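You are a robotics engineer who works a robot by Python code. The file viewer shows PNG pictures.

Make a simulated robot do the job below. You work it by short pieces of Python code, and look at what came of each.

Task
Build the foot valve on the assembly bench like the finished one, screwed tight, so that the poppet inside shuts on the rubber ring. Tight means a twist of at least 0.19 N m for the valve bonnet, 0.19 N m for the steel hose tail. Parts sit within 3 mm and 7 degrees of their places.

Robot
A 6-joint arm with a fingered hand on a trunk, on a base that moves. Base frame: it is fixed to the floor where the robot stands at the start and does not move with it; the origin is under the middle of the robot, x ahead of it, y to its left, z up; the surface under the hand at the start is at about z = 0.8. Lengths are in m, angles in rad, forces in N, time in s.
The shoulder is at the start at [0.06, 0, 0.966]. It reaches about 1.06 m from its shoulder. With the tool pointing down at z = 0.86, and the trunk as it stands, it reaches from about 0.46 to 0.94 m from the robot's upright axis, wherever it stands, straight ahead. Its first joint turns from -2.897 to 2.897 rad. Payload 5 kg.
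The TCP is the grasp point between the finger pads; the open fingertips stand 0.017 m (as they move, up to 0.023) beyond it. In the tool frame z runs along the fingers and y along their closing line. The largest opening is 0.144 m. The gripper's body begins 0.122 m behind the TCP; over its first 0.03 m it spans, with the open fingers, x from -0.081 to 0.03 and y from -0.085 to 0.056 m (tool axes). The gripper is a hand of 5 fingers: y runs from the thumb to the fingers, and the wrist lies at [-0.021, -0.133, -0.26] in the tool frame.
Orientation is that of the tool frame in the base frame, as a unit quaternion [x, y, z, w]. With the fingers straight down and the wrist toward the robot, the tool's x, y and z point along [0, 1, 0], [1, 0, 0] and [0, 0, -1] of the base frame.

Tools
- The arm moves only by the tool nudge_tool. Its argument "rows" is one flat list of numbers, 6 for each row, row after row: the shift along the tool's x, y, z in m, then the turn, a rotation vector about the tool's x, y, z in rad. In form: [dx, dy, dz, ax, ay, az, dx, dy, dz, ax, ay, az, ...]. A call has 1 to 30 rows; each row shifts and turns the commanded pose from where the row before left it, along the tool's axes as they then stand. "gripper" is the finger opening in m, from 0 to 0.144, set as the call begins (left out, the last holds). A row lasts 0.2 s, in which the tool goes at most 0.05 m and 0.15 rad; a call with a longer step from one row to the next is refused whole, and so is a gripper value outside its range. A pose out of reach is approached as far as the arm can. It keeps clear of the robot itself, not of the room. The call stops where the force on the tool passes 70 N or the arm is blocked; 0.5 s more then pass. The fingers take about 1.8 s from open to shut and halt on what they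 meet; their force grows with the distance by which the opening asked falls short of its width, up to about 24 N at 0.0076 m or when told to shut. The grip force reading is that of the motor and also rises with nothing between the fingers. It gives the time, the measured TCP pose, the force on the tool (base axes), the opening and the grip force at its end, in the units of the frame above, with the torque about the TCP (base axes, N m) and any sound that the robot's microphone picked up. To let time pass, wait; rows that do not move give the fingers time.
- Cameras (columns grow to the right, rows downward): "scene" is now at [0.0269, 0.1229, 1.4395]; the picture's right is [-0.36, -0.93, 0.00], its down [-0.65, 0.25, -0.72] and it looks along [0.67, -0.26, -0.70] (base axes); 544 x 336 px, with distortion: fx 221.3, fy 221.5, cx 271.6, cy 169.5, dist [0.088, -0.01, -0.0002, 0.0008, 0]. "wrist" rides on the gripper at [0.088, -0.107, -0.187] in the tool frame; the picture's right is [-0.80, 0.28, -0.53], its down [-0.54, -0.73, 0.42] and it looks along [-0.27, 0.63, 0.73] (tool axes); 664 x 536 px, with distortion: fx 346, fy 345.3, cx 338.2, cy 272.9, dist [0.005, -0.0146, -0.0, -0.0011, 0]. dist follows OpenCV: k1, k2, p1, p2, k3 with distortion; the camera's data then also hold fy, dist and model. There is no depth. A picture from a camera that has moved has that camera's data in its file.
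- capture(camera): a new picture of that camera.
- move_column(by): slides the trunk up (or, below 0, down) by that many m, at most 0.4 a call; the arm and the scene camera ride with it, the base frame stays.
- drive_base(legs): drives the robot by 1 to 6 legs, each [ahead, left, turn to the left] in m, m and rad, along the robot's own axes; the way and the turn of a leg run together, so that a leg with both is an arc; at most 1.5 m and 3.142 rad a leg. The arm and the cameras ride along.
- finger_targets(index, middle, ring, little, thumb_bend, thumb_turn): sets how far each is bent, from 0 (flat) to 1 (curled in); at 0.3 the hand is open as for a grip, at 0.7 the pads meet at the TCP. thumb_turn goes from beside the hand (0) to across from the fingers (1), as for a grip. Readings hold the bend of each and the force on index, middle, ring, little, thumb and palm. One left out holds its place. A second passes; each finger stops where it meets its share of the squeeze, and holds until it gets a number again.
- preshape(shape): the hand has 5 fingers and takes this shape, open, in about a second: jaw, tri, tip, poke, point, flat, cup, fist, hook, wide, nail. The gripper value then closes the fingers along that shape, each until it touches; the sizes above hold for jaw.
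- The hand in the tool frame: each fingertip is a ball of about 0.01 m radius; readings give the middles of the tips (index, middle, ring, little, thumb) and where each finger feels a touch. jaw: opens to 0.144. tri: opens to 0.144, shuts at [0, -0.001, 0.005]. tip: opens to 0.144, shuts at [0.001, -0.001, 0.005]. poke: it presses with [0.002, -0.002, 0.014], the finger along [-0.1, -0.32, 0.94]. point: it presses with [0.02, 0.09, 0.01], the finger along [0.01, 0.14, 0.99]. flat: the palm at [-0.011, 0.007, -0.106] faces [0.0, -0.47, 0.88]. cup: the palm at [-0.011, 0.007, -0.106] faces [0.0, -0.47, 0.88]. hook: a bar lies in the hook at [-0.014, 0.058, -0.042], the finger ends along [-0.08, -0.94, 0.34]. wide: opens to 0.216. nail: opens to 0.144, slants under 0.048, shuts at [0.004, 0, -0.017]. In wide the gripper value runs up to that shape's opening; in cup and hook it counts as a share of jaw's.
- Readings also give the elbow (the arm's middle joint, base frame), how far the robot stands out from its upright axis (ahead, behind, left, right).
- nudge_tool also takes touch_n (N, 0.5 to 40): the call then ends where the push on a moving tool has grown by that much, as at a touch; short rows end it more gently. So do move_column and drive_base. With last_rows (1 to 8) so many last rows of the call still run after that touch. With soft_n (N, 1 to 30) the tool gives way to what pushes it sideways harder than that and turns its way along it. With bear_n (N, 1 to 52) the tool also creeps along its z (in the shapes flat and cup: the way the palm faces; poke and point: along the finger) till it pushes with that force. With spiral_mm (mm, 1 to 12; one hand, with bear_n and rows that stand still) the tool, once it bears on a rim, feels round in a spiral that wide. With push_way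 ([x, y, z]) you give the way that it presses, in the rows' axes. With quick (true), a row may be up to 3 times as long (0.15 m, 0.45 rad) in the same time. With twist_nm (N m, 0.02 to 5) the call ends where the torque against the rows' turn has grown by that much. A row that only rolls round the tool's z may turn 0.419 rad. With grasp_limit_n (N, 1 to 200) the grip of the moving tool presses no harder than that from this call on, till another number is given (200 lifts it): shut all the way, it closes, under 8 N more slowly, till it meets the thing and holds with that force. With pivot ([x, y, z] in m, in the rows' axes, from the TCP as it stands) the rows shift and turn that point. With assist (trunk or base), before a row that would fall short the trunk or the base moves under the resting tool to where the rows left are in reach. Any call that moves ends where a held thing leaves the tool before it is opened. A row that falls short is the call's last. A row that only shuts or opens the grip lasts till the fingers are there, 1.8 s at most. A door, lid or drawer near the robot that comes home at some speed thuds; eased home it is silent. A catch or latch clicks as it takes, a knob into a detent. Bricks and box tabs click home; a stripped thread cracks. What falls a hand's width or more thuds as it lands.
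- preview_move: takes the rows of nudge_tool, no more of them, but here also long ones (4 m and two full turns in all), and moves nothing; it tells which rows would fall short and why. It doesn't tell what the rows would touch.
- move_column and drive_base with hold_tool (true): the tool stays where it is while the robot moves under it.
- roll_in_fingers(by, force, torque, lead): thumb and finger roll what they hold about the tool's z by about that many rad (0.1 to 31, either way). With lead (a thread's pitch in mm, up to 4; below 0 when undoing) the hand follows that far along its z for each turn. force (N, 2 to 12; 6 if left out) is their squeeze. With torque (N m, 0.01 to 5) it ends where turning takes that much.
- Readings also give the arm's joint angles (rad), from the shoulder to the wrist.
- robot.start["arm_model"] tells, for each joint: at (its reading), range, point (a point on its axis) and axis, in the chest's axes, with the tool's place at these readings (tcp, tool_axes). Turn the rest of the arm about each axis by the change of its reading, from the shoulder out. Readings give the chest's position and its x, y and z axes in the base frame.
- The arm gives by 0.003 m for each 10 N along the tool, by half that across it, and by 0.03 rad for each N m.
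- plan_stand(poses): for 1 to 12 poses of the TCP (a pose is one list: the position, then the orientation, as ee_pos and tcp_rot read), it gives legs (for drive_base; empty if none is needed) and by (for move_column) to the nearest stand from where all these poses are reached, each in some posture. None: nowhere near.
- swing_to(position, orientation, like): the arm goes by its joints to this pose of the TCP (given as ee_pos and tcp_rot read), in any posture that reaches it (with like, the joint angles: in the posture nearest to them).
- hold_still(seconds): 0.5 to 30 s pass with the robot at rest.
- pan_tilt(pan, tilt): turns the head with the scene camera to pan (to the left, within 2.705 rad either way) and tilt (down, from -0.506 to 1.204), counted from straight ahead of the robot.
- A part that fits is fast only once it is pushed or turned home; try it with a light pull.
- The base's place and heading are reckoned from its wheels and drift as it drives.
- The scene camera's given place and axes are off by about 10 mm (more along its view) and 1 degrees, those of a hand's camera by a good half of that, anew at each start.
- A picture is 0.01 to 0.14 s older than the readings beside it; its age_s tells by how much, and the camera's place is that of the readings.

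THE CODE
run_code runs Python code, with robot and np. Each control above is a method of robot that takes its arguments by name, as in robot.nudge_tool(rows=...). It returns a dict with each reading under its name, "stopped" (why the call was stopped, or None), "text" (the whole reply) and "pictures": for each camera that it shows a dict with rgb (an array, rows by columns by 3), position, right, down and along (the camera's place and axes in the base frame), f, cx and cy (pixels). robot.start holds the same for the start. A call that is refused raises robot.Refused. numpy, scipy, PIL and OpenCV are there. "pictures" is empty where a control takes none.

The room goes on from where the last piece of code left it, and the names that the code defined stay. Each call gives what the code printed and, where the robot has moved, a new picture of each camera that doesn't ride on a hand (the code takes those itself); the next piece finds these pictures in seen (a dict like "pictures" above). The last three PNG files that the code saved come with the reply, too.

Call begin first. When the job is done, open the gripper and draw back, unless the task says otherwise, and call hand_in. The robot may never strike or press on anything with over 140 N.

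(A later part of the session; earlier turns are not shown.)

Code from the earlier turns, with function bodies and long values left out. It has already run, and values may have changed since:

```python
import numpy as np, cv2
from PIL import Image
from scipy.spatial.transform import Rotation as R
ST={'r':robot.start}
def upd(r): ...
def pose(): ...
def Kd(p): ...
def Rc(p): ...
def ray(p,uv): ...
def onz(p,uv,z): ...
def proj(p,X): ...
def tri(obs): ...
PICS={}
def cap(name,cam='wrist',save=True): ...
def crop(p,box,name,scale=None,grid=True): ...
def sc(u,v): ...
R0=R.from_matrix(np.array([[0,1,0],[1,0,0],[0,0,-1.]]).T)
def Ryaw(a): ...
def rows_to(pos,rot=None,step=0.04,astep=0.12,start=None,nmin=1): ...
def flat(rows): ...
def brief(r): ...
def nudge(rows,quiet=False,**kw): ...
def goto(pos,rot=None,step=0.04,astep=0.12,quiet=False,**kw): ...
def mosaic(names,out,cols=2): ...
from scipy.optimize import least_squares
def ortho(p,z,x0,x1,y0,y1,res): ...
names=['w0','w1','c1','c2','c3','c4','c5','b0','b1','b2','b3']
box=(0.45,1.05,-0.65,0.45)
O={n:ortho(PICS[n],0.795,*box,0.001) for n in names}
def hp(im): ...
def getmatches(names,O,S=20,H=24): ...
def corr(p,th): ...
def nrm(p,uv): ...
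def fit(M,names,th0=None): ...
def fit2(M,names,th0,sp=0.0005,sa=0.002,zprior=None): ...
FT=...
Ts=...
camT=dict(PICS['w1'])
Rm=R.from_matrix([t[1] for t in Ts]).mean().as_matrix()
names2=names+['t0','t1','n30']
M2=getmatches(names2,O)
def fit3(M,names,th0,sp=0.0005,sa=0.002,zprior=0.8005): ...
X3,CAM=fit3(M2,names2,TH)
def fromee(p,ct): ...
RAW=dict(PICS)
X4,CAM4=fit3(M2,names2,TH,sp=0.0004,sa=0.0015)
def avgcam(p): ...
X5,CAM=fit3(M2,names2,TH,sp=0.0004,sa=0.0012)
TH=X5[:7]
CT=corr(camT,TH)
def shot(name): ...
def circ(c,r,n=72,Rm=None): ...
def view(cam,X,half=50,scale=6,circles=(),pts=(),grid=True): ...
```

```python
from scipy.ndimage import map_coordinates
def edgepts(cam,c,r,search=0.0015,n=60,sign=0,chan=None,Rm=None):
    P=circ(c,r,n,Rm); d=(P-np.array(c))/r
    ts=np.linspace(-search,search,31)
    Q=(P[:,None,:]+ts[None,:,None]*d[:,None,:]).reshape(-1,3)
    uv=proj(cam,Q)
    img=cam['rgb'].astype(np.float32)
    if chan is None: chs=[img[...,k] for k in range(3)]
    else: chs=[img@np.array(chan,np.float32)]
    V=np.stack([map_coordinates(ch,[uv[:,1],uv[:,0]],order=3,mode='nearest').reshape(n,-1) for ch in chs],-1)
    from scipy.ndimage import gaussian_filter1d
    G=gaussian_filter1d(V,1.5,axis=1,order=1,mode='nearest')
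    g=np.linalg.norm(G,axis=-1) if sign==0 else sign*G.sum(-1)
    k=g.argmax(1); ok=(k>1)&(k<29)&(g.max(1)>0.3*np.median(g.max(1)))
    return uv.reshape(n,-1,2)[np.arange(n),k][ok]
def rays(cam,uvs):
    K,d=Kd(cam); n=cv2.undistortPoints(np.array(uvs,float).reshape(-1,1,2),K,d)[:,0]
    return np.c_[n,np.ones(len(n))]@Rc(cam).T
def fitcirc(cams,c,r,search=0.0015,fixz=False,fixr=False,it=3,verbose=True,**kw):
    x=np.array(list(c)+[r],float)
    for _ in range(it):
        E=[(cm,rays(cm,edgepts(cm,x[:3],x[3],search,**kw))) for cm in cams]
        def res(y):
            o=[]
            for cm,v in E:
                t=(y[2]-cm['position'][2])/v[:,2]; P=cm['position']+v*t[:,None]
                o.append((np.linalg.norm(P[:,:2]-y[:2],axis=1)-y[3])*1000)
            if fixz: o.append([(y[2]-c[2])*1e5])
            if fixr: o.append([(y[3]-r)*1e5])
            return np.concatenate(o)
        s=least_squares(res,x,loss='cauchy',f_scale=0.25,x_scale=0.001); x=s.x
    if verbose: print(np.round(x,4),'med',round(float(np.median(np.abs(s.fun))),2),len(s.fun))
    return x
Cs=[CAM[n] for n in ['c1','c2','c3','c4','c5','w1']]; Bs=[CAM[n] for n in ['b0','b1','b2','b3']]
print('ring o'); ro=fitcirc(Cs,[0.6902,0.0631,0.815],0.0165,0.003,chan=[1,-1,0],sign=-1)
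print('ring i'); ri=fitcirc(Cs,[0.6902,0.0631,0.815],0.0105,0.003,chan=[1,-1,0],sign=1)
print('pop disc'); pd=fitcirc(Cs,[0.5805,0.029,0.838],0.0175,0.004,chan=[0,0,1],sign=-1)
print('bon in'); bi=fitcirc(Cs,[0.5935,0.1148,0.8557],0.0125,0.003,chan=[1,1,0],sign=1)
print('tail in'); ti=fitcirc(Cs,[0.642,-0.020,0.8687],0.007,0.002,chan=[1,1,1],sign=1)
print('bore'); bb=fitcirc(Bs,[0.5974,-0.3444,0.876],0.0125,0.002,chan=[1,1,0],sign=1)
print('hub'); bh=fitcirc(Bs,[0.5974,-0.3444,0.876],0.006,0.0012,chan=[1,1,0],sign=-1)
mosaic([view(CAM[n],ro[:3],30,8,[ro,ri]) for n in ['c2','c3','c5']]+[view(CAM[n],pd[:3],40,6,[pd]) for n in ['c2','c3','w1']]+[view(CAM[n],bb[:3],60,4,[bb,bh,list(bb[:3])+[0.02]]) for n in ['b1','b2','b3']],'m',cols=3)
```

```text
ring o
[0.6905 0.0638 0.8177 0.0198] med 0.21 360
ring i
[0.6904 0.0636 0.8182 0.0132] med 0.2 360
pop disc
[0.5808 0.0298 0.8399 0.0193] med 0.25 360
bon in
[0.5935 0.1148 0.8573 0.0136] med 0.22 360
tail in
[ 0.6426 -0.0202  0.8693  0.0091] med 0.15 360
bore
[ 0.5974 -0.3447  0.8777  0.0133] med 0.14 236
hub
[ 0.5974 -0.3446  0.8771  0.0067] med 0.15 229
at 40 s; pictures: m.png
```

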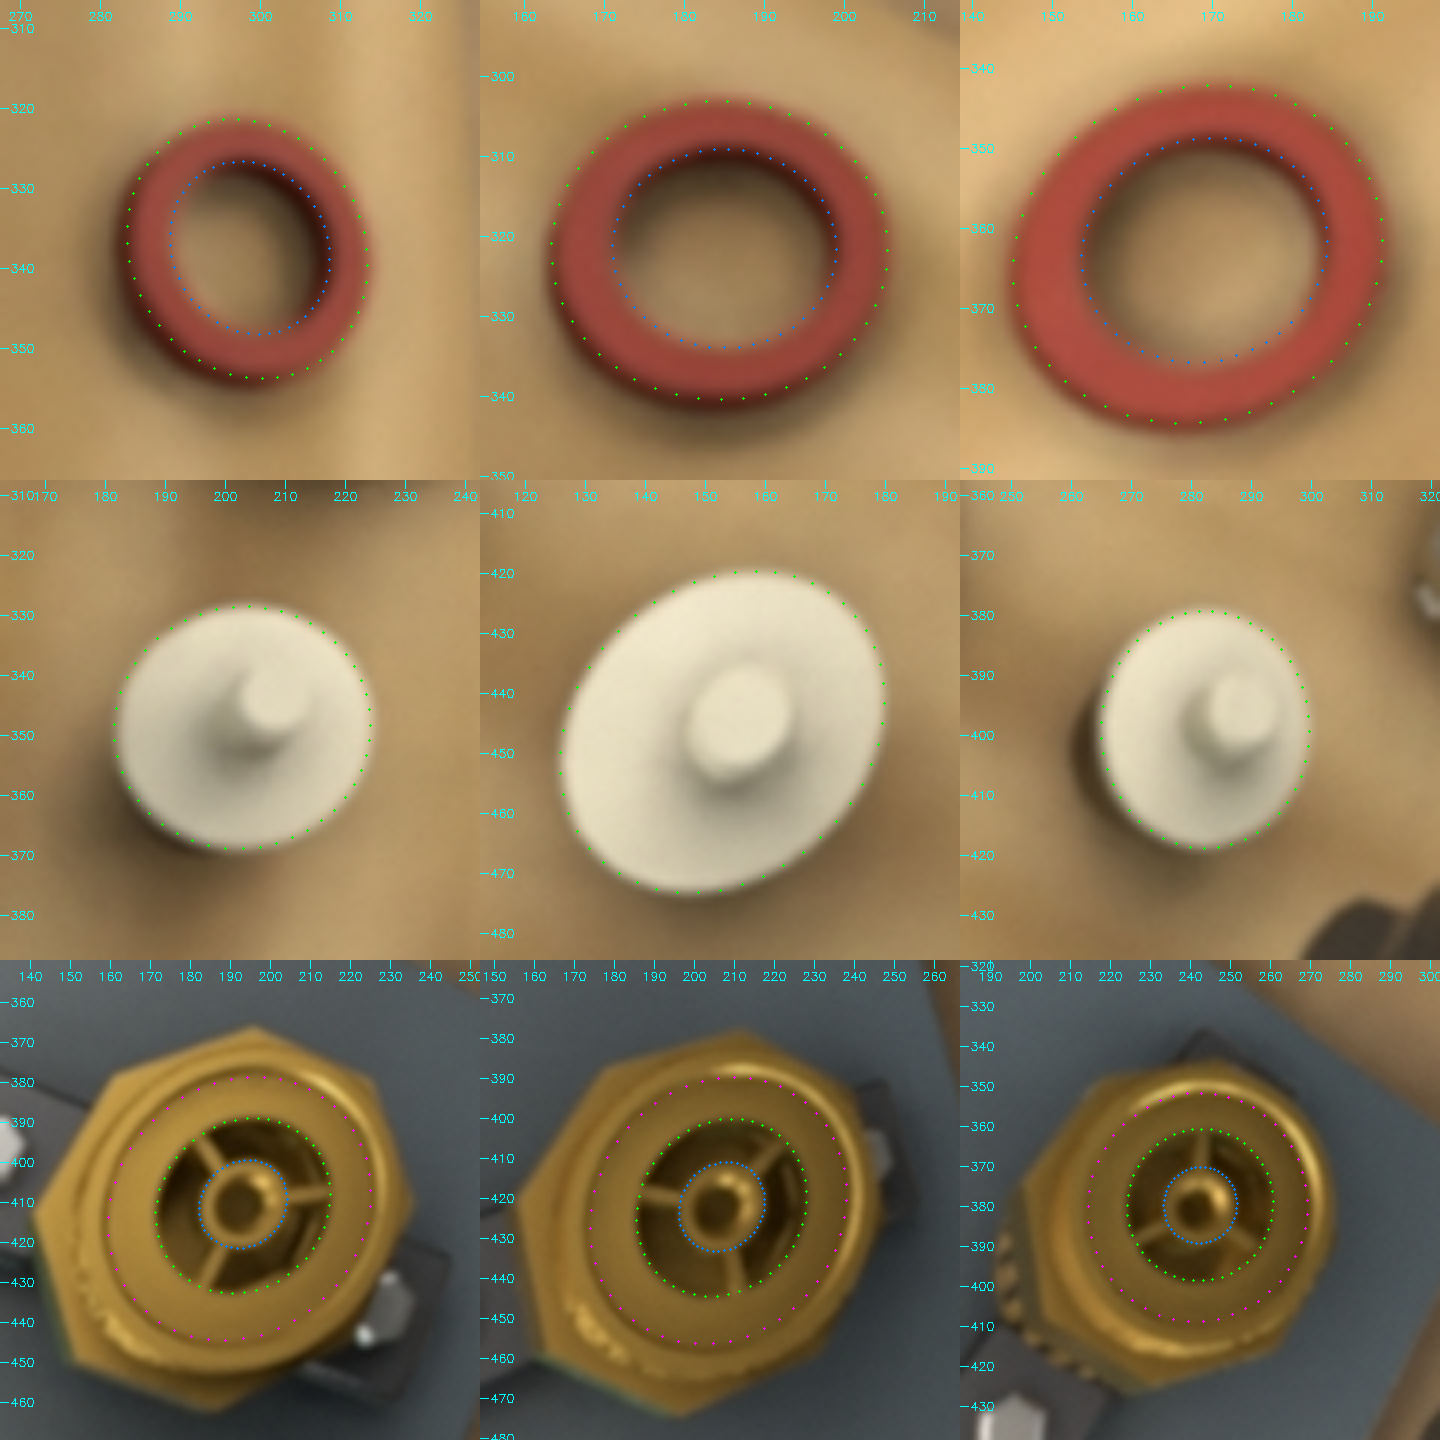

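```python
def prev(seq):
    rows=[];st=pose()
    for pos,rot in seq:
        rows+=rows_to(pos,rot,step=0.3,astep=0.5,start=st); st=(np.array(pos,float),rot)
    print(robot.preview_move(rows=flat(rows))['text'])
def Rtilt(yaw,t): return R.from_rotvec([0,0,yaw])*R.from_rotvec([0,-t,0])*R0
B=np.array([0.5974,-0.3446])
prev([([0.50,-0.43,0.99],Rtilt(-0.2,0.4)),([0.50,-0.43,0.86],Rtilt(-0.2,0.4))])
for z in (0.90,0.96):
    for s in (1,-1):
        prev([([*B,z],Ryaw(-0.5))]+[([*B,z],Ryaw(-0.5+s*0.25*k)) for k in range(1,13)])
```

```text
every row is in reach
fingertips at the last pose, as now bent (base frame): [[0.516, -0.431, 0.882], [0.466, -0.437, 0.918], [0.453, -0.457, 0.926], [0.445, -0.472, 0.934], [0.469, -0.421, 0.865]]
would fall short: row 9, 10, 11, 12, 13 (row 9: joint 6 at its end (1 is at the shoulder); short by 0.001 m and 0.052 rad; no clear posture reaches the last pose from here; it does with the base 0.071 m ahead and -0.071 to the left; it does with the tool turned by [-0.314, -0.419, 0.0] rad about the base axes; with assist the robot looks for a place from which the rows are in reach)
fingertips at the last pose, as now bent (base frame): [[0.574, -0.332, 0.914], [0.608, -0.337, 0.964], [0.626, -0.323, 0.975], [0.637, -0.311, 0.984], [0.615, -0.363, 0.915]]
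would fall short: row 12, 13 (row 12: joint 5 at its end (1 is at the shoulder); short by 0.002 m and 0.262 rad; the last pose is in reach with the trunk moved by 0.2 m; with assist the robot looks for a place from which the rows are in reach)
fingertips at the last pose, as now bent (base frame): [[0.572, -0.339, 0.914], [0.606, -0.334, 0.964], [0.618, -0.316, 0.975], [0.626, -0.301, 0.984], [0.62, -0.357, 0.915]]
would fall short: row 9, 10, 11, 12, 13 (row 9: joint 6 at its end (1 is at the shoulder); short by 0.0 m and 0.122 rad; no clear posture reaches the last pose from here; it does with the base 0.1 m ahead and 0.0 to the left and the trunk moved by 0.15; it does with the tool turned by [-0.314, -0.419, 0.0] rad about the base axes; with assist the robot looks for a place from which the rows are in reach)
fingertips at the last pose, as now bent (base frame): [[0.575, -0.332, 0.974], [0.609, -0.337, 1.024], [0.626, -0.323, 1.035], [0.637, -0.311, 1.044], [0.616, -0.363, 0.975]]
would fall short: row 11, 12, 13 (row 11: joint 5 at its end (1 is at the shoulder); short by 0.001 m and 0.227 rad; no clear posture reaches the last pose from here; it does with the base 0.1 m ahead and 0.0 to the left and the trunk moved by 0.15; it does with the tool turned by [-0.175, -0.489, 0.0] rad about the base axes; with assist the robot looks for a place from which the rows are in reach)
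fingertips at the last pose, as now bent (base frame): [[0.572, -0.339, 0.974], [0.606, -0.334, 1.024], [0.619, -0.316, 1.035], [0.626, -0.301, 1.044], [0.62, -0.357, 0.975]]
at 40 s; pictures: scene
```

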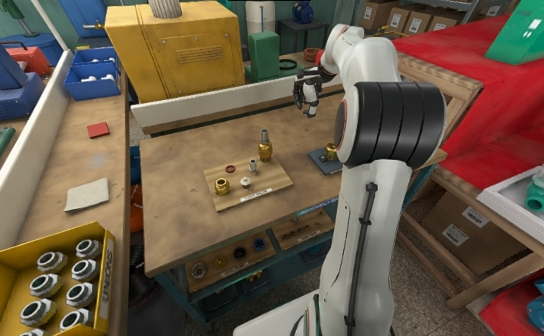

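```python
goto([0.50,-0.43,0.99],Rtilt(-0.2,0.4))
goto([0.50,-0.43,0.87],Rtilt(-0.2,0.4))
nudge([[0]*6]*2)
c=shot('bs')
Image.fromarray(c['rgb']).save('w.png')
Image.fromarray(view(c,[*B,0.855],70,8,[[*B,0.8775,0.0133],[*B,0.8775,0.0205],[*B,0.881,0.023],[*B,0.865,0.0295]])).save('m.png')
```

```text
t 42.3 pos [0.5031, -0.4304, 0.9867] q [0.759, 0.621, 0.125, 0.151] F [0.6, -0.4, 0.4] T [-0.01, 0.0, -0.02] w 0.0306 gf 0.1 ff [0.1, 0.0, 0.1, 0.0, 0.0, 0.1] stop: None
t 43.4 pos [0.4969, -0.4278, 0.8717] q [0.758, 0.621, 0.126, 0.153] F [-0.4, 0.3, -0.5] T [-0.04, -0.02, 0.0] w 0.0306 gf 0.0 ff [0.0, 0.0, 0.1, 0.1, 0.0, 0.0] stop: None
t 43.8 pos [0.4966, -0.4277, 0.8721] q [0.758, 0.621, 0.125, 0.152] F [-0.1, 0.1, 0.4] T [-0.03, 0.02, 0.0] w 0.0306 gf 0.1 ff [0.0, 0.0, 0.1, 0.1, 0.0, 0.0] stop: None
at 44 s; pictures: scene, w.png, m.png
```

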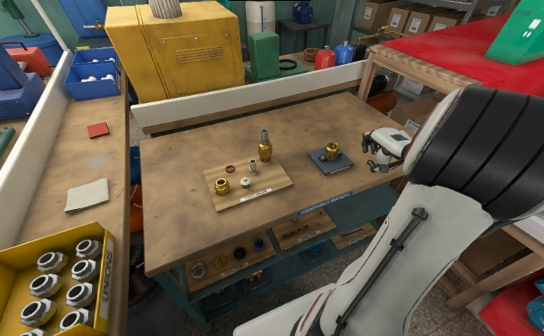

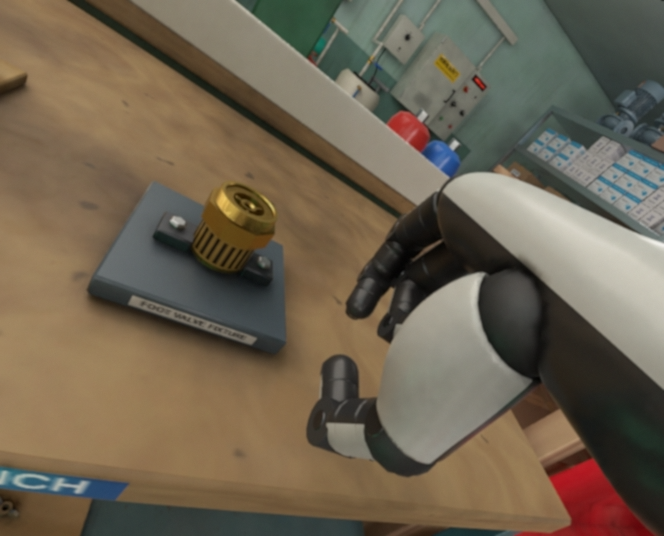

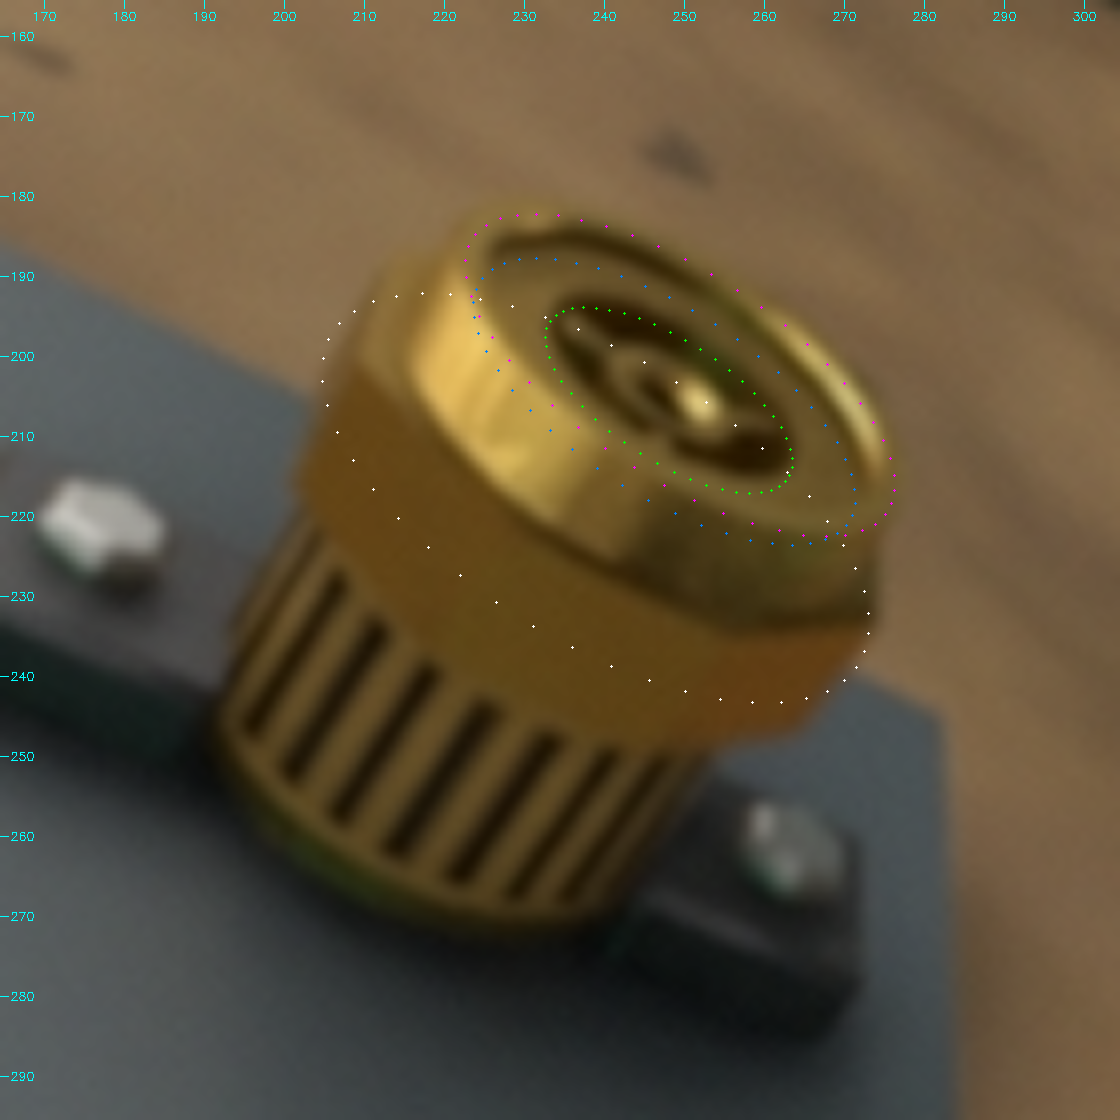

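```python
prev([([0.50,-0.43,0.97],Rtilt(-0.2,0.4)),([0.49,-0.08,0.97],Rtilt(-0.1,0.35)),([0.49,-0.08,0.87],Rtilt(-0.1,0.35))])
```

```text
would fall short: row 3, 4 (row 3: the arm would meet the robot's body; short by 0.104 m and 0.035 rad; no clear posture reaches the last pose from here; it does with the base 0.0 m ahead and 0.1 to the left; it does with the tool turned by [0.035, 0.262, 0.0] rad about the base axes; with assist the robot looks for a place from which the rows are in reach)
fingertips at the last pose, as now bent (base frame): [[0.508, -0.081, 0.891], [0.461, -0.093, 0.929], [0.451, -0.114, 0.937], [0.444, -0.129, 0.945], [0.46, -0.077, 0.875]]
at 44 s; pictures: scene
```

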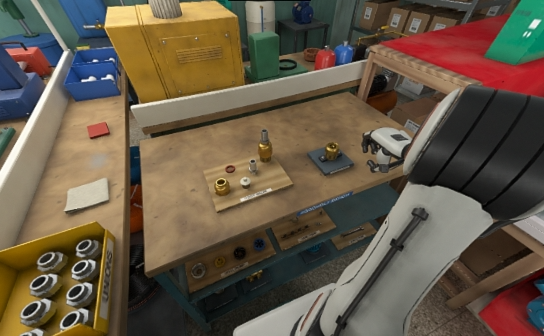

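```python
seq=[([0.50,-0.43,0.98],Rtilt(-0.2,0.4)),([0.56,-0.25,1.0],Rtilt(0.4,0.3)),([0.58,-0.12,0.98],Rtilt(0.9,0.45)),([0.58,-0.12,0.86],Rtilt(0.9,0.45))]
prev(seq)
```

```text
every row is in reach
fingertips at the last pose, as now bent (base frame): [[0.587, -0.109, 0.883], [0.569, -0.157, 0.916], [0.581, -0.178, 0.924], [0.59, -0.192, 0.931], [0.558, -0.145, 0.863]]
at 44 s; pictures: scene
```

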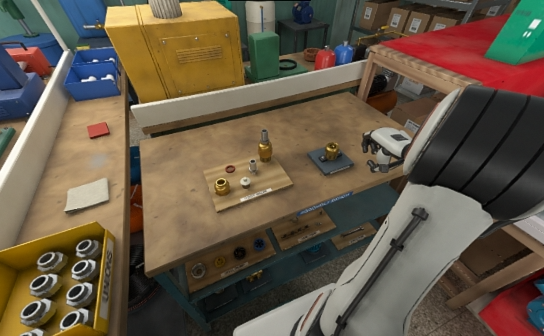

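```python
for pos,rot in seq[:2]: goto(pos,rot)
goto([0.565,-0.12,0.98],Rtilt(0.9,0.45)); goto([0.565,-0.12,0.86],Rtilt(0.9,0.45),step=0.02)
nudge([[0]*6]*2)
c=shot('ps')
Image.fromarray(c['rgb']).save('w.png')
PP=np.array([0.5808,0.0298]);BN=np.array([0.5935,0.1148]);TL=np.array([0.6426,-0.0202]);RG=np.array([0.6904,0.0637])
mosaic([view(c,[*PP,0.835],45,8,[pd,[*PP,0.812,0.013],[*PP,0.853,0.0065]]),view(c,[*BN,0.835],45,8,[bi,[*BN,0.812,0.03]]),view(c,[*TL,0.84],45,8,[[*TL,0.8693,0.012],[*TL,0.812,0.013]]),view(c,[*RG,0.815],45,8,[ro,[*RG,0.812,0.0198]])],'m')
```

```text
t 45.0 pos [0.4989, -0.4308, 0.9773] q [0.759, 0.62, 0.126, 0.155] F [0.2, -1.2, 0.5] T [0.01, 0.0, 0.03] w 0.0306 gf 0.1 ff [0.0, 0.0, 0.0, 0.0, 0.0, 0.0] stop: None
t 47.1 pos [0.5608, -0.2521, 1.0009] q [0.547, 0.824, 0.124, 0.086] F [-0.5, -0.6, 0.1] T [0.01, -0.03, 0.03] w 0.0306 gf 0.1 ff [0.1, 0.1, 0.0, 0.0, 0.1, 0.0] stop: None
t 48.6 pos [0.5649, -0.1198, 0.9804] q [0.32, 0.921, 0.209, 0.073] F [0.1, -0.1, 0.6] T [-0.01, 0.04, 0.01] w 0.0306 gf 0.1 ff [0.0, 0.0, 0.0, 0.0, 0.0, 0.0] stop: None
t 50.3 pos [0.564, -0.1186, 0.8594] q [0.321, 0.92, 0.212, 0.071] F [-1.3, 0.2, -0.6] T [0.0, 0.0, -0.01] w 0.0306 gf 0.1 ff [0.0, 0.0, 0.0, 0.1, 0.0, 0.1] stop: None
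t 50.8 pos [0.5638, -0.1187, 0.8597] q [0.322, 0.92, 0.211, 0.071] F [0.2, -0.1, -0.7] T [0.0, -0.03, -0.02] w 0.0306 gf 0.1 ff [0.0, 0.0, 0.0, 0.0, 0.0, 0.0] stop: None
at 51 s; pictures: scene, w.png, m.png
```

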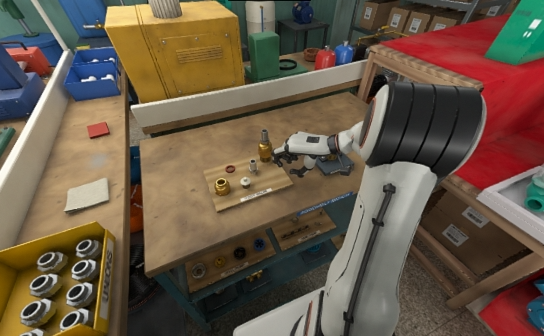

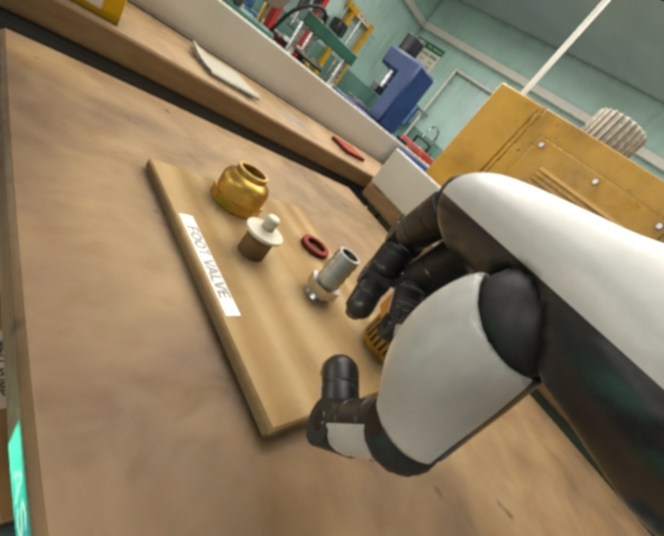

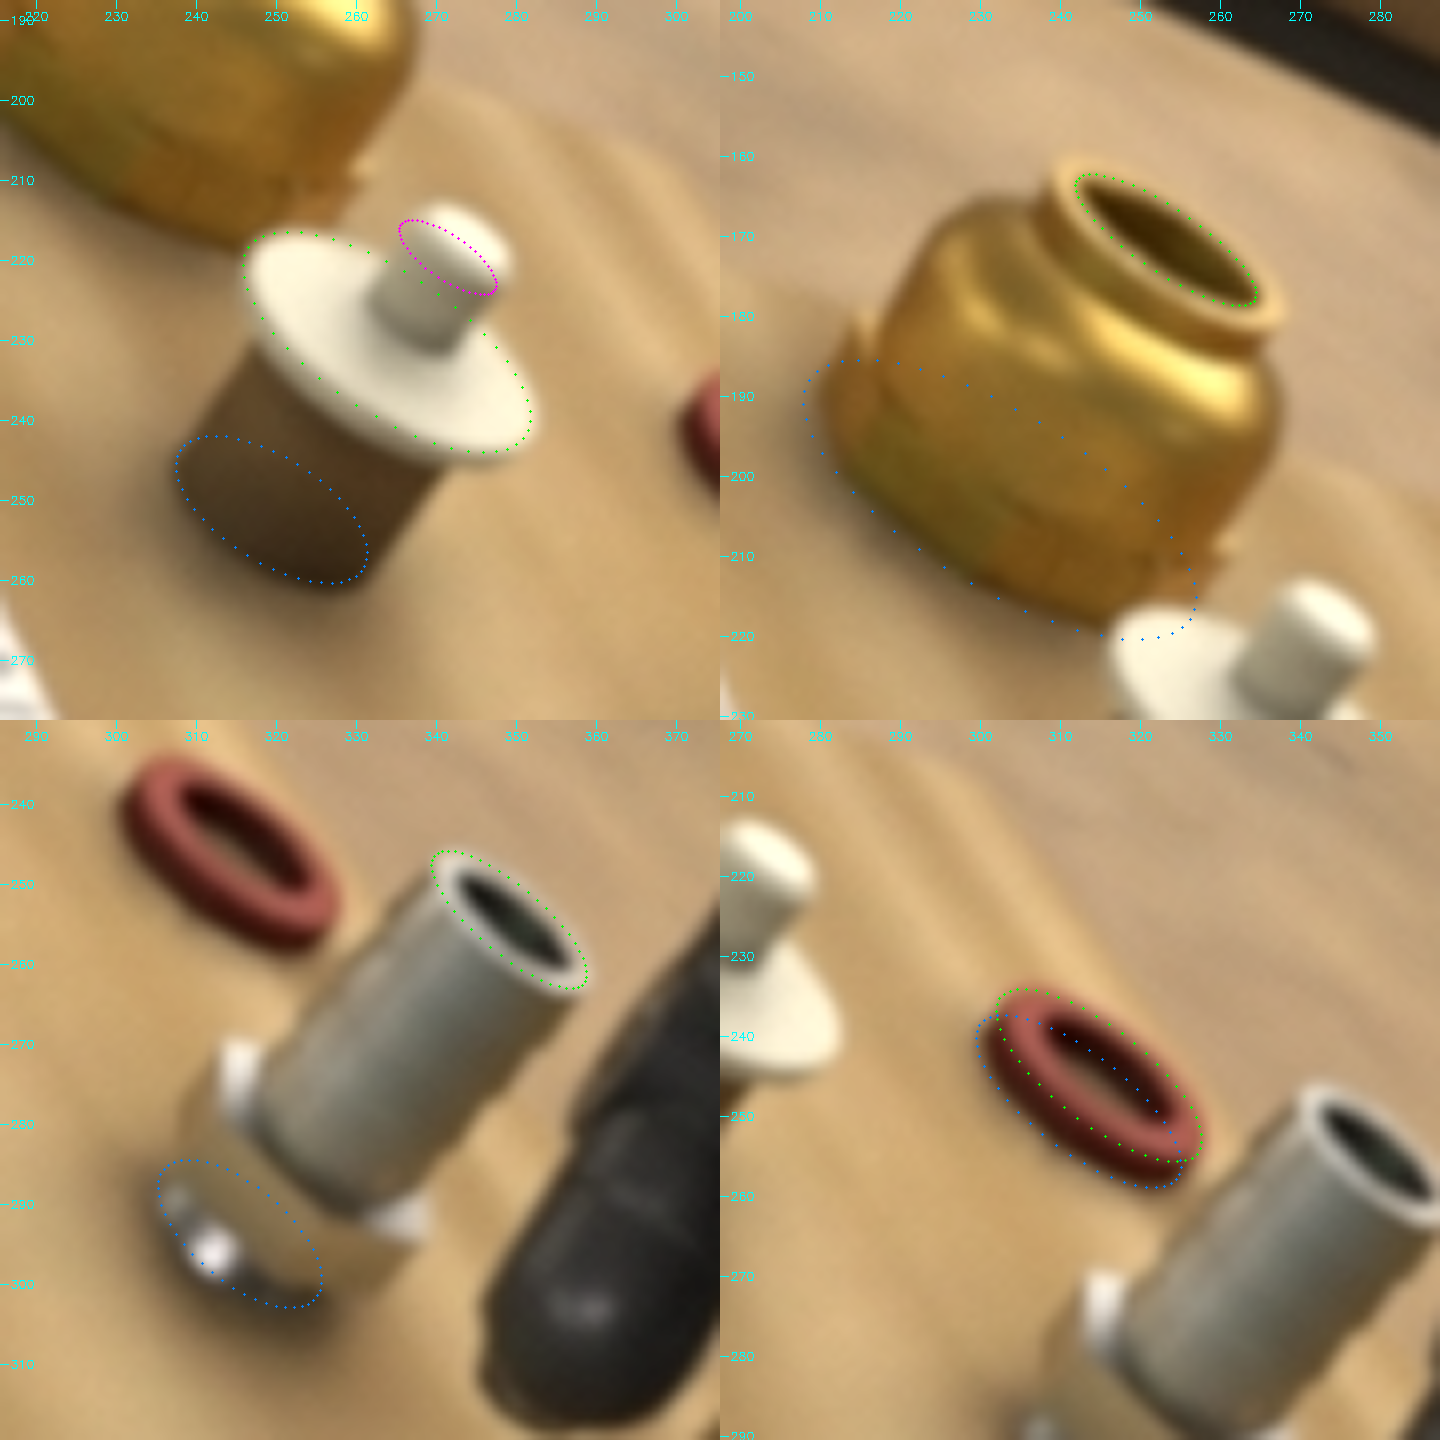

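```python
def settle(pos,rot,tol=0.0005,atol=0.005,n=5,quiet=False,**kw):
    for i in range(n):
        p0,r0=pose()
        if i>0 and np.linalg.norm(p0-pos)<tol and (r0.inv()*rot).magnitude()<atol: break
        r=nudge(rows_to(pos,rot,step=0.015,astep=0.08)+[[0]*6]*2,quiet=True,**kw)
        if r['stopped']: break
    if not quiet: brief(ST['r']); print('  err mm',np.round((pose()[0]-pos)*1000,1),'ang',np.round((rot*pose()[1].inv()).as_rotvec(),4),'iters',i)
def mid():
    t=np.array(ST['r']['fingertips']); return (t[0]+t[4])/2
goto([0.565,-0.12,0.99],Rtilt(0.9,0.45))
goto([0.64,0.04,0.99],R0)
goto([0.69,0.061,0.90],R0,gripper=0.047)
nudge([[0]*6]*3); print(ST['r']['fingertips'])
settle(np.array([RG[0],RG[1]-0.003,0.86]),R0)
c=shot('r0'); Image.fromarray(c['rgb']).save('w.png')
print(fitcirc([c],ro[:3],ro[3],0.002,fixz=True,chan=[1,-1,0],sign=-1))
Image.fromarray(view(c,[*RG,0.83],70,6,[ro,ri])).save('m.png')
```

```text
t 52.1 pos [0.5672, -0.1213, 0.9896] q [0.322, 0.92, 0.212, 0.073] F [0.4, -0.4, -0.4] T [-0.02, 0.0, -0.02] w 0.0306 gf 0.0 ff [0.1, 0.1, 0.0, 0.0, 0.1, 0.0] stop: None
t 54.9 pos [0.6377, 0.0398, 0.9904] q [0.705, 0.709, 0.0, 0.001] F [-0.7, -0.1, -0.2] T [0.03, -0.01, 0.0] w 0.0306 gf 0.0 ff [0.1, 0.1, 0.0, 0.0, 0.1, 0.0] stop: None
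t 56.0 pos [0.6894, 0.0627, 0.9022] q [0.708, 0.706, 0.0, -0.001] F [1.0, -0.7, 0.4] T [0.01, 0.0, 0.0] w 0.0439 gf 0.1 ff [0.1, 0.1, 0.1, 0.0, 0.1, 0.0] stop: None
t 56.6 pos [0.6899, 0.0631, 0.9024] q [0.708, 0.706, 0.0, -0.001] F [-0.4, 0.1, 0.1] T [-0.03, 0.0, 0.01] w 0.0439 gf 0.1 ff [0.0, 0.0, 0.0, 0.1, 0.0, 0.0] stop: None
[[0.0026, 0.0333, -0.0153], [-0.0121, -0.0045, -0.0669], [-0.0347, -0.0103, -0.078], [-0.051, -0.0116, -0.0872], [0.0025, -0.0352, -0.0185]]
t 60.8 pos [0.6906, 0.0604, 0.8611] q [0.708, 0.706, 0.002, 0.001] F [-0.2, 0.3, 0.1] T [-0.04, 0.02, 0.01] w 0.0439 gf 0.0 ff [0.0, 0.1, 0.1, 0.0, 0.0, 0.0] stop: None
  err mm [ 0.2 -0.3  1.1] ang [-0.0014  0.0042  0.0028] iters 4
[0.6913 0.0631 0.8177 0.02  ] med 0.22 61
[0.69125451 0.06312514 0.81767796 0.01996389]
at 61 s; pictures: scene, w.png, m.png
```

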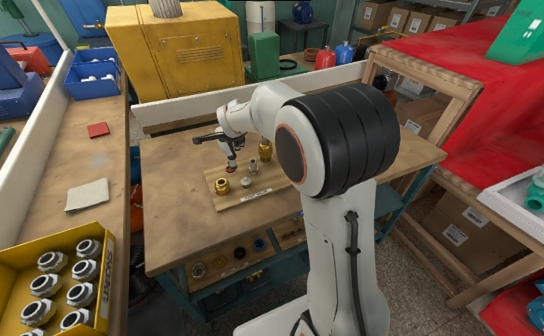

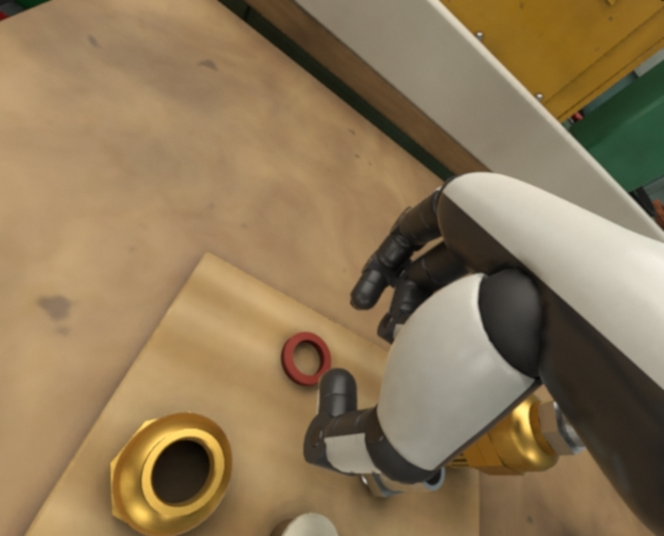

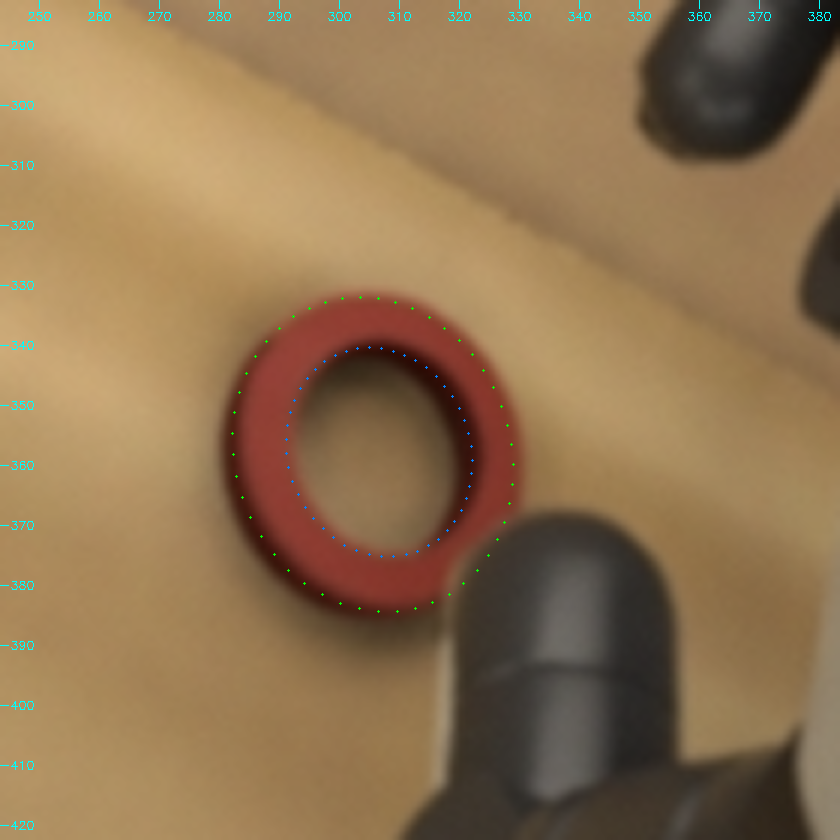

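```python
r=goto([0.6915,0.0604,0.825],R0,step=0.006,touch_n=4)
settle(np.array([0.6915,0.0604,0.812]),R0,tol=0.0008,n=3,touch_n=4)
c=shot('r1'); Image.fromarray(c['rgb']).save('w.png')
print(ST['r']['text'])
Image.fromarray(view(c,[*RG,0.818],70,6,[ro,ri])).save('m.png')
```

```text
t 62.7 pos [0.6902, 0.061, 0.8232] q [0.707, 0.707, -0.002, -0.004] F [-0.2, 0.0, -0.7] T [0.0, 0.01, 0.0] w 0.0439 gf 0.0 ff [0.0, 0.0, 0.1, 0.0, 0.1, 0.0] stop: None
t 65.3 pos [0.6921, 0.0612, 0.8117] q [0.708, 0.707, -0.002, -0.001] F [0.4, 0.2, 0.6] T [0.02, 0.01, 0.0] w 0.0439 gf 0.0 ff [0.0, 0.0, 0.1, 0.1, 0.0, 0.1] stop: None
  err mm [ 0.6  0.8 -0.3] ang [ 0.0014 -0.0042  0.0014] iters 2
clock: 65.3
ee_pos: [0.6921, 0.0612, 0.8117]
tcp_rot: [0.708, 0.707, -0.002, -0.001]
contact_force: [0.4, 0.2, 0.6]
mean force: [-0.1, 0.54, 0.04]
wrist_torque: [0.02, 0.01, 0.0]
grip_width: 0.0439
gripper_force: 0.0
shape: nail
bend: [0.67, 0.93, 0.95, 0.96, 0.48, 1.0]
finger forces: [0.0, 0.0, 0.1, 0.1, 0.0, 0.1]
fingertips: [[0.0026, 0.0333, -0.0153], [-0.0121, -0.0045, -0.0669], [-0.0347, -0.0103, -0.078], [-0.051, -0.0116, -0.0872], [0.0025, -0.0352, -0.0185]]
joint angles: [-0.08, 0.321, 0.0, 1.897, -0.26, 0.332, 0.148]
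elbow: [0.2092, 0.0107, 1.291]
joints allow a turn about the tool's z of: [0.0, 0.0]
trunk travel left (down, up): [-0.375, 0.215]
robot x, y, heading: [0.0029, 0.0037, 0.003]
stands out: [0.782, 0.319, 0.319, 0.319]
chest position: [0.0008, -0.0003, 0.9657]
chest axes: [[1.0, 0.0, -0.0012], [0.0, 1.0, -0.0005], [0.0012, 0.0005, 1.0]]
head pan, tilt: [-0.37, 0.773]
at 65 s; pictures: scene, w.png, m.png
```

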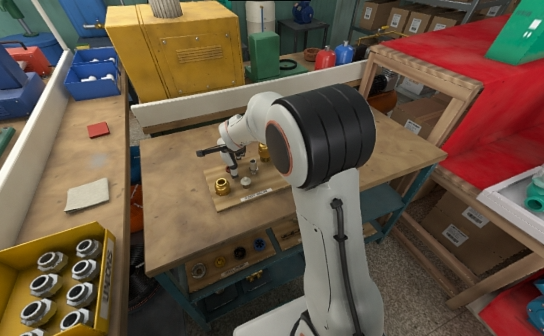

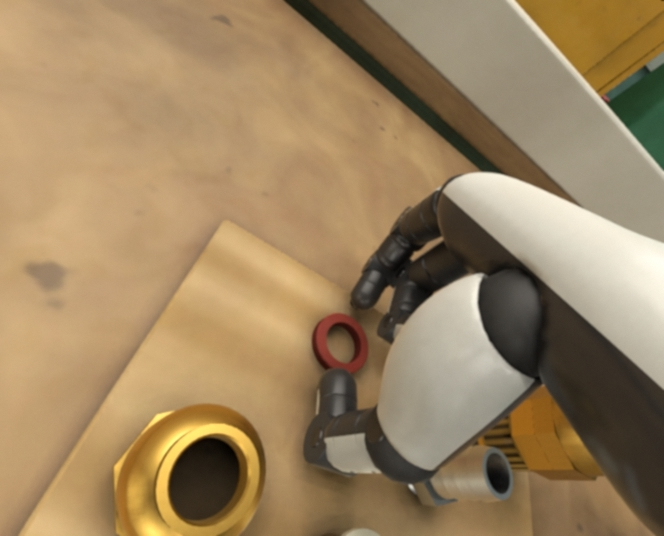

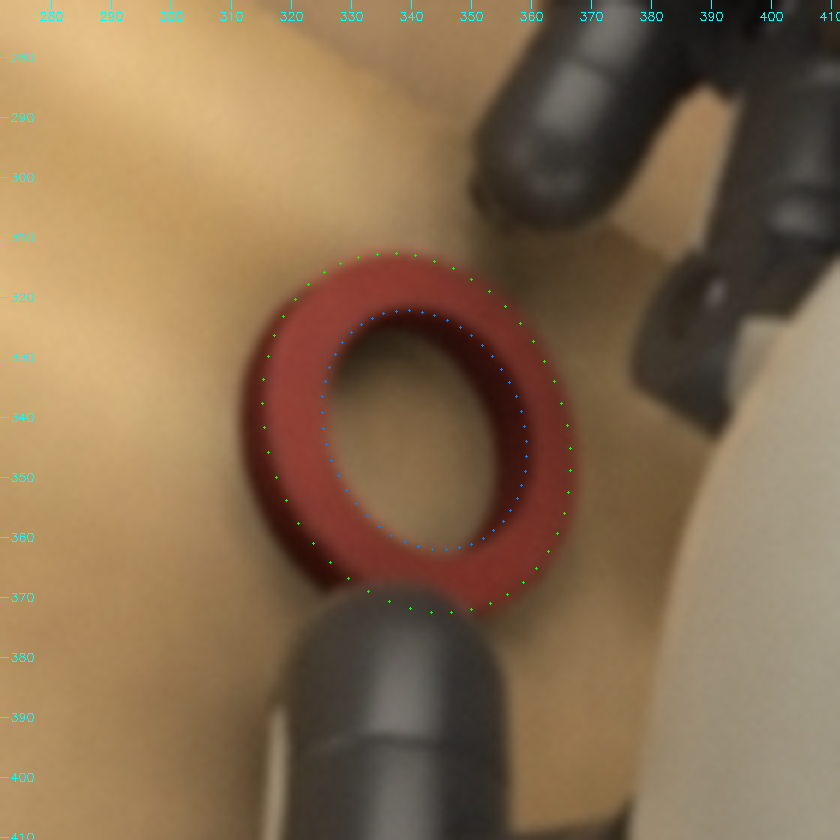

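```python
r=nudge([[0,0,0.001,0,0,0]]*12,touch_n=2.5); print(r.get('touch'))
r=nudge([[0]*6]*6,gripper=0.0,grasp_limit_n=5,bear_n=3); print(r['text'])
c=shot('r2')
Image.fromarray(view(c,[*RG,0.818],70,6,[ro,ri])).save('m.png')
```

```text
t 67.4 pos [0.692, 0.0604, 0.8059] q [0.708, 0.707, -0.001, -0.001] F [-0.2, -0.5, 1.5] T [0.01, -0.06, -0.01] w 0.0442 gf 0.0 ff [2.0, 0.0, 0.0, 0.0, 0.0, 0.1] stop: stopped in row 8: the force on the tool changed by as much as was asked; the commanded pose now lies on the row's line, as far along as the tool got
[[0.0071, 0.0295, -0.005], None, None, None, None]
t 70.1 pos [0.6924, 0.06, 0.8073] q [0.708, 0.707, -0.001, -0.002] F [-0.9, 0.6, 3.9] T [0.02, 0.0, 0.02] w 0.0329 gf 4.6 ff [4.8, 0.0, 0.0, 0.1, 5.3, 0.1] stop: None
clock: 70.1
ee_pos: [0.6924, 0.06, 0.8073]
tcp_rot: [0.708, 0.707, -0.001, -0.002]
contact_force: [-0.9, 0.6, 3.9]
mean force: [0.42, 0.37, 2.93]
wrist_torque: [0.02, 0.0, 0.02]
grip_width: 0.0329
gripper_force: 4.6
shape: nail
bend: [0.71, 0.99, 1.0, 1.0, 0.48, 1.0]
finger forces: [4.8, 0.0, 0.0, 0.1, 5.3, 0.1]
fingertips: [[0.0033, 0.0261, -0.0168], [-0.0131, -0.0044, -0.0808], [-0.0349, -0.0085, -0.0897], [-0.0514, -0.0081, -0.0995], [0.0025, -0.0294, -0.0183]]
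touch: [[0.004, 0.0191, -0.0116], -, -, -, [0.002, -0.0204, -0.0123]]
joint angles: [-0.077, 0.33, 0.0, 1.899, -0.255, 0.316, 0.15]
elbow: [0.2106, 0.0128, 1.2889]
joints allow a turn about the tool's z of: [0.0, 0.0]
trunk travel left (down, up): [-0.375, 0.215]
robot x, y, heading: [0.0029, 0.0037, 0.003]
stands out: [0.777, 0.319, 0.319, 0.319]
chest position: [0.0004, -0.0003, 0.9657]
chest axes: [[1.0, 0.0, -0.0009], [0.0, 1.0, -0.0005], [0.0009, 0.0005, 1.0]]
head pan, tilt: [-0.37, 0.773]
at 70 s; pictures: scene, m.png
```

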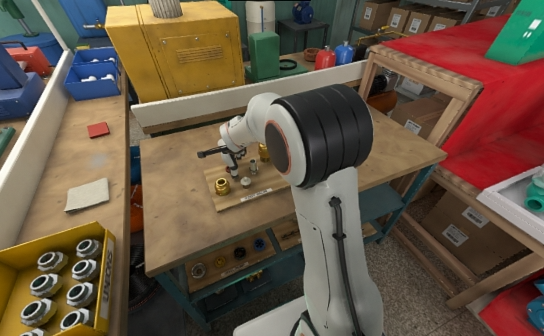

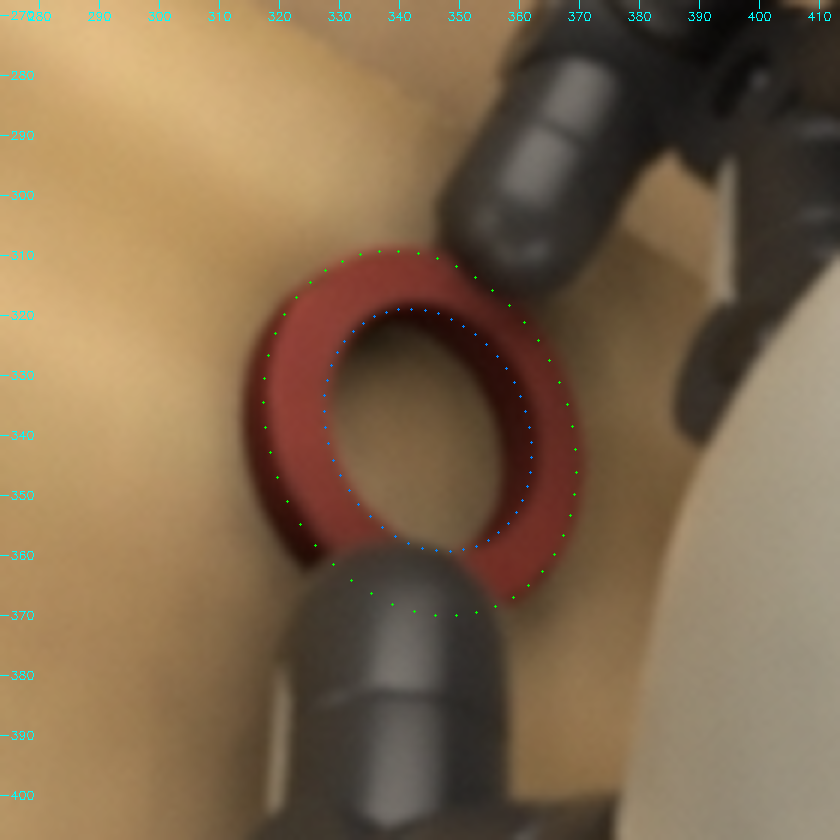

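```python
r=nudge([[0,0,-0.004,0,0,0]]*3+[[0,0,-0.008,0,0,0]]*5+[[0]*6]*2); print(r.get('touch'),r['fingertips'])
c=shot('r3')
def toolcam(c):
    q=dict(CT); q['rgb']=c['rgb']; return q
tc=toolcam(c)
x=fitcirc([tc],[0.003,-0.0007,-0.0115],0.0199,0.002,fixr=True,chan=[1,-1,0],sign=-1)
Image.fromarray(view(tc,[0.003,0,-0.011],60,8,[[0.003,-0.0007,-0.0115,0.0199],[0.003,-0.0007,-0.0115,0.0132]])).save('m.png')
```

```text
t 72.1 pos [0.6927, 0.0597, 0.8569] q [0.708, 0.707, -0.001, -0.002] F [0.6, -0.2, -0.4] T [0.02, 0.02, 0.01] w 0.0313 gf 4.8 ff [3.7, 0.0, 0.1, 0.0, 4.1, 0.0] stop: None
[[0.0048, 0.0174, -0.0123], None, None, None, [-0.0004, -0.0215, -0.008]] [[0.0025, 0.0246, -0.0157], [-0.0131, -0.0044, -0.0808], [-0.0359, -0.0078, -0.091], [-0.0514, -0.0081, -0.0995], [0.0025, -0.0294, -0.0183]]
[ 0.0036 -0.0017 -0.0098  0.0199] med 0.38 53
at 72 s; pictures: scene, m.png
```

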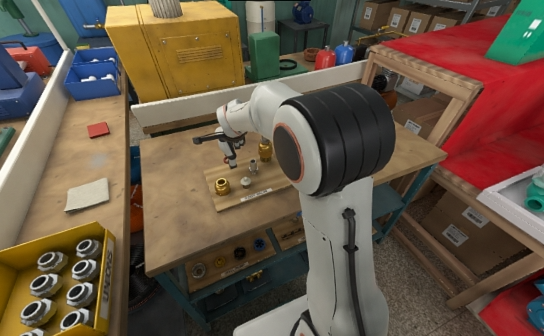

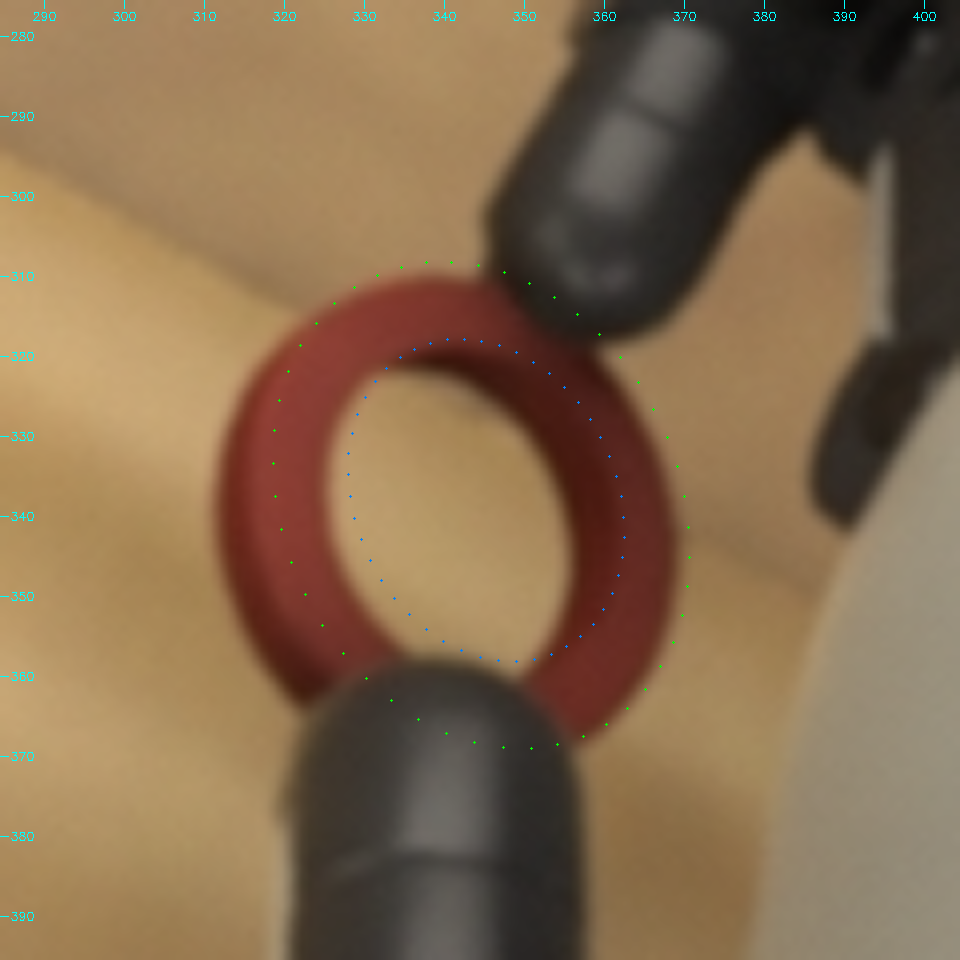

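```python
def ringedges(c,X,half=45):
    uv=proj(c,X)[0]; x0=int(uv[0]-half); y0=int(uv[1]-half); S=4
    im=cv2.resize(c['rgb'][y0:y0+2*half,x0:x0+2*half].astype(np.float32),None,fx=S,fy=S,interpolation=cv2.INTER_CUBIC)
    im=cv2.GaussianBlur(im,(0,0),2)
    red=(im[...,0]/(im[...,1]+1)>1.6).astype(np.uint8)
    n,lab,st,_=cv2.connectedComponentsWithStats(red)
    keep=[i for i in range(1,n) if st[i,4]>600]; red=np.isin(lab,keep).astype(np.uint8)
    cs,_=cv2.findContours(red,cv2.RETR_LIST,cv2.CHAIN_APPROX_NONE)
    sm=cv2.GaussianBlur(red.astype(np.float32),(0,0),4); gy,gx=np.gradient(sm)
    out=[]
    for cc in cs:
        for x,y in cc[::6,0]:
            nn=-np.array([gx[y,x],gy[y,x]]); 
            if np.linalg.norm(nn)<1e-3: continue
            nn/=np.linalg.norm(nn); ts=np.arange(-12,13)
            g=map_coordinates(im[...,1],[y+ts*nn[1],x+ts*nn[0]],order=1,mode='nearest'); rr=map_coordinates(im[...,0],[y+ts*nn[1],x+ts*nn[0]],order=1,mode='nearest')
            if g[-1]<70 or rr[-1]/g[-1]<1.12 or g[-1]-g.min()<25: continue
            dg=np.gradient(g); k=dg.argmax()
            out.append([(x+ts[k]*nn[0]+0.5)/S-0.5+x0,(y+ts[k]*nn[1]+0.5)/S-0.5+y0])
    return np.array(out)
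def ringres(c,E,cen,ax,Ro,Ri,h,rr=0.0007):
    v=rays(c,E); v/=np.linalg.norm(v,axis=1)[:,None]; o=np.array(c['position'])
    t0=np.linalg.norm(np.array(cen)-o); ts=t0+np.linspace(-0.03,0.03,301)
    P=o+v[:,None,:]*ts[None,:,None]-cen
    z=P@ax; r=np.sqrt(np.maximum((P**2).sum(-1)-z**2,0))
    a=np.abs(r-(Ro+Ri)/2)-((Ro-Ri)/2-rr); b=np.abs(z)-(h/2-rr)
    sd=np.sqrt(np.maximum(a,0)**2+np.maximum(b,0)**2)+np.minimum(np.maximum(a,b),0)-rr
    return sd.min(1)*1000
def fitring(c,cen0,dims=None,tilt=True,show=None):
    E=ringedges(c,cen0)
    def un(x):
        ax=np.array([x[3],x[4],1.]) if tilt else np.array([0,0,1.]); ax/=np.linalg.norm(ax)
        return x[:3],ax,(dims if dims is not None else x[5:8])
    def res(x):
        cen,ax,d=un(x); e=ringres(c,E,cen,ax,*d)
        return np.r_[e,(x[2]-cen0[2])*(1e4 if dims is None else 300),x[3:5]*2,(x[5:8]-[0.02,0.013,0.006])*10]
    s=least_squares(res,np.r_[cen0,0,0,0.02,0.013,0.006],loss='soft_l1',f_scale=0.2,x_scale=[.001]*3+[.05]*2+[.001]*3,diff_step=None)
    print(np.round(s.x,4),len(E),'med',np.round(np.median(np.abs(s.fun[:len(E)])),2))
    return s.x,E
for n in ['r0','r1','c3','c5']: fitring(CAM[n],np.array([0.691,0.0633,0.815]),tilt=False)
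x,E=fitring(tc,np.array([0.003,-0.002,-0.008]),dims=(0.0202,0.013,0.006))
```

```text
[ 0.6913  0.0629  0.815  -0.      0.      0.0201  0.0131  0.0066] 115 med 0.06
[0.6904 0.0632 0.815  0.     0.     0.0201 0.013  0.0069] 121 med 0.06
[ 0.6905  0.0635  0.815   0.     -0.      0.0202  0.013   0.0059] 109 med 0.1
[ 0.69    0.0636  0.815   0.     -0.      0.0203  0.013   0.0058] 125 med 0.09
[ 0.0031 -0.0017 -0.0068 -0.0121  0.0455  0.02    0.013   0.006 ] 139 med 0.11
at 72 s; pictures: none, as the robot has not moved
```

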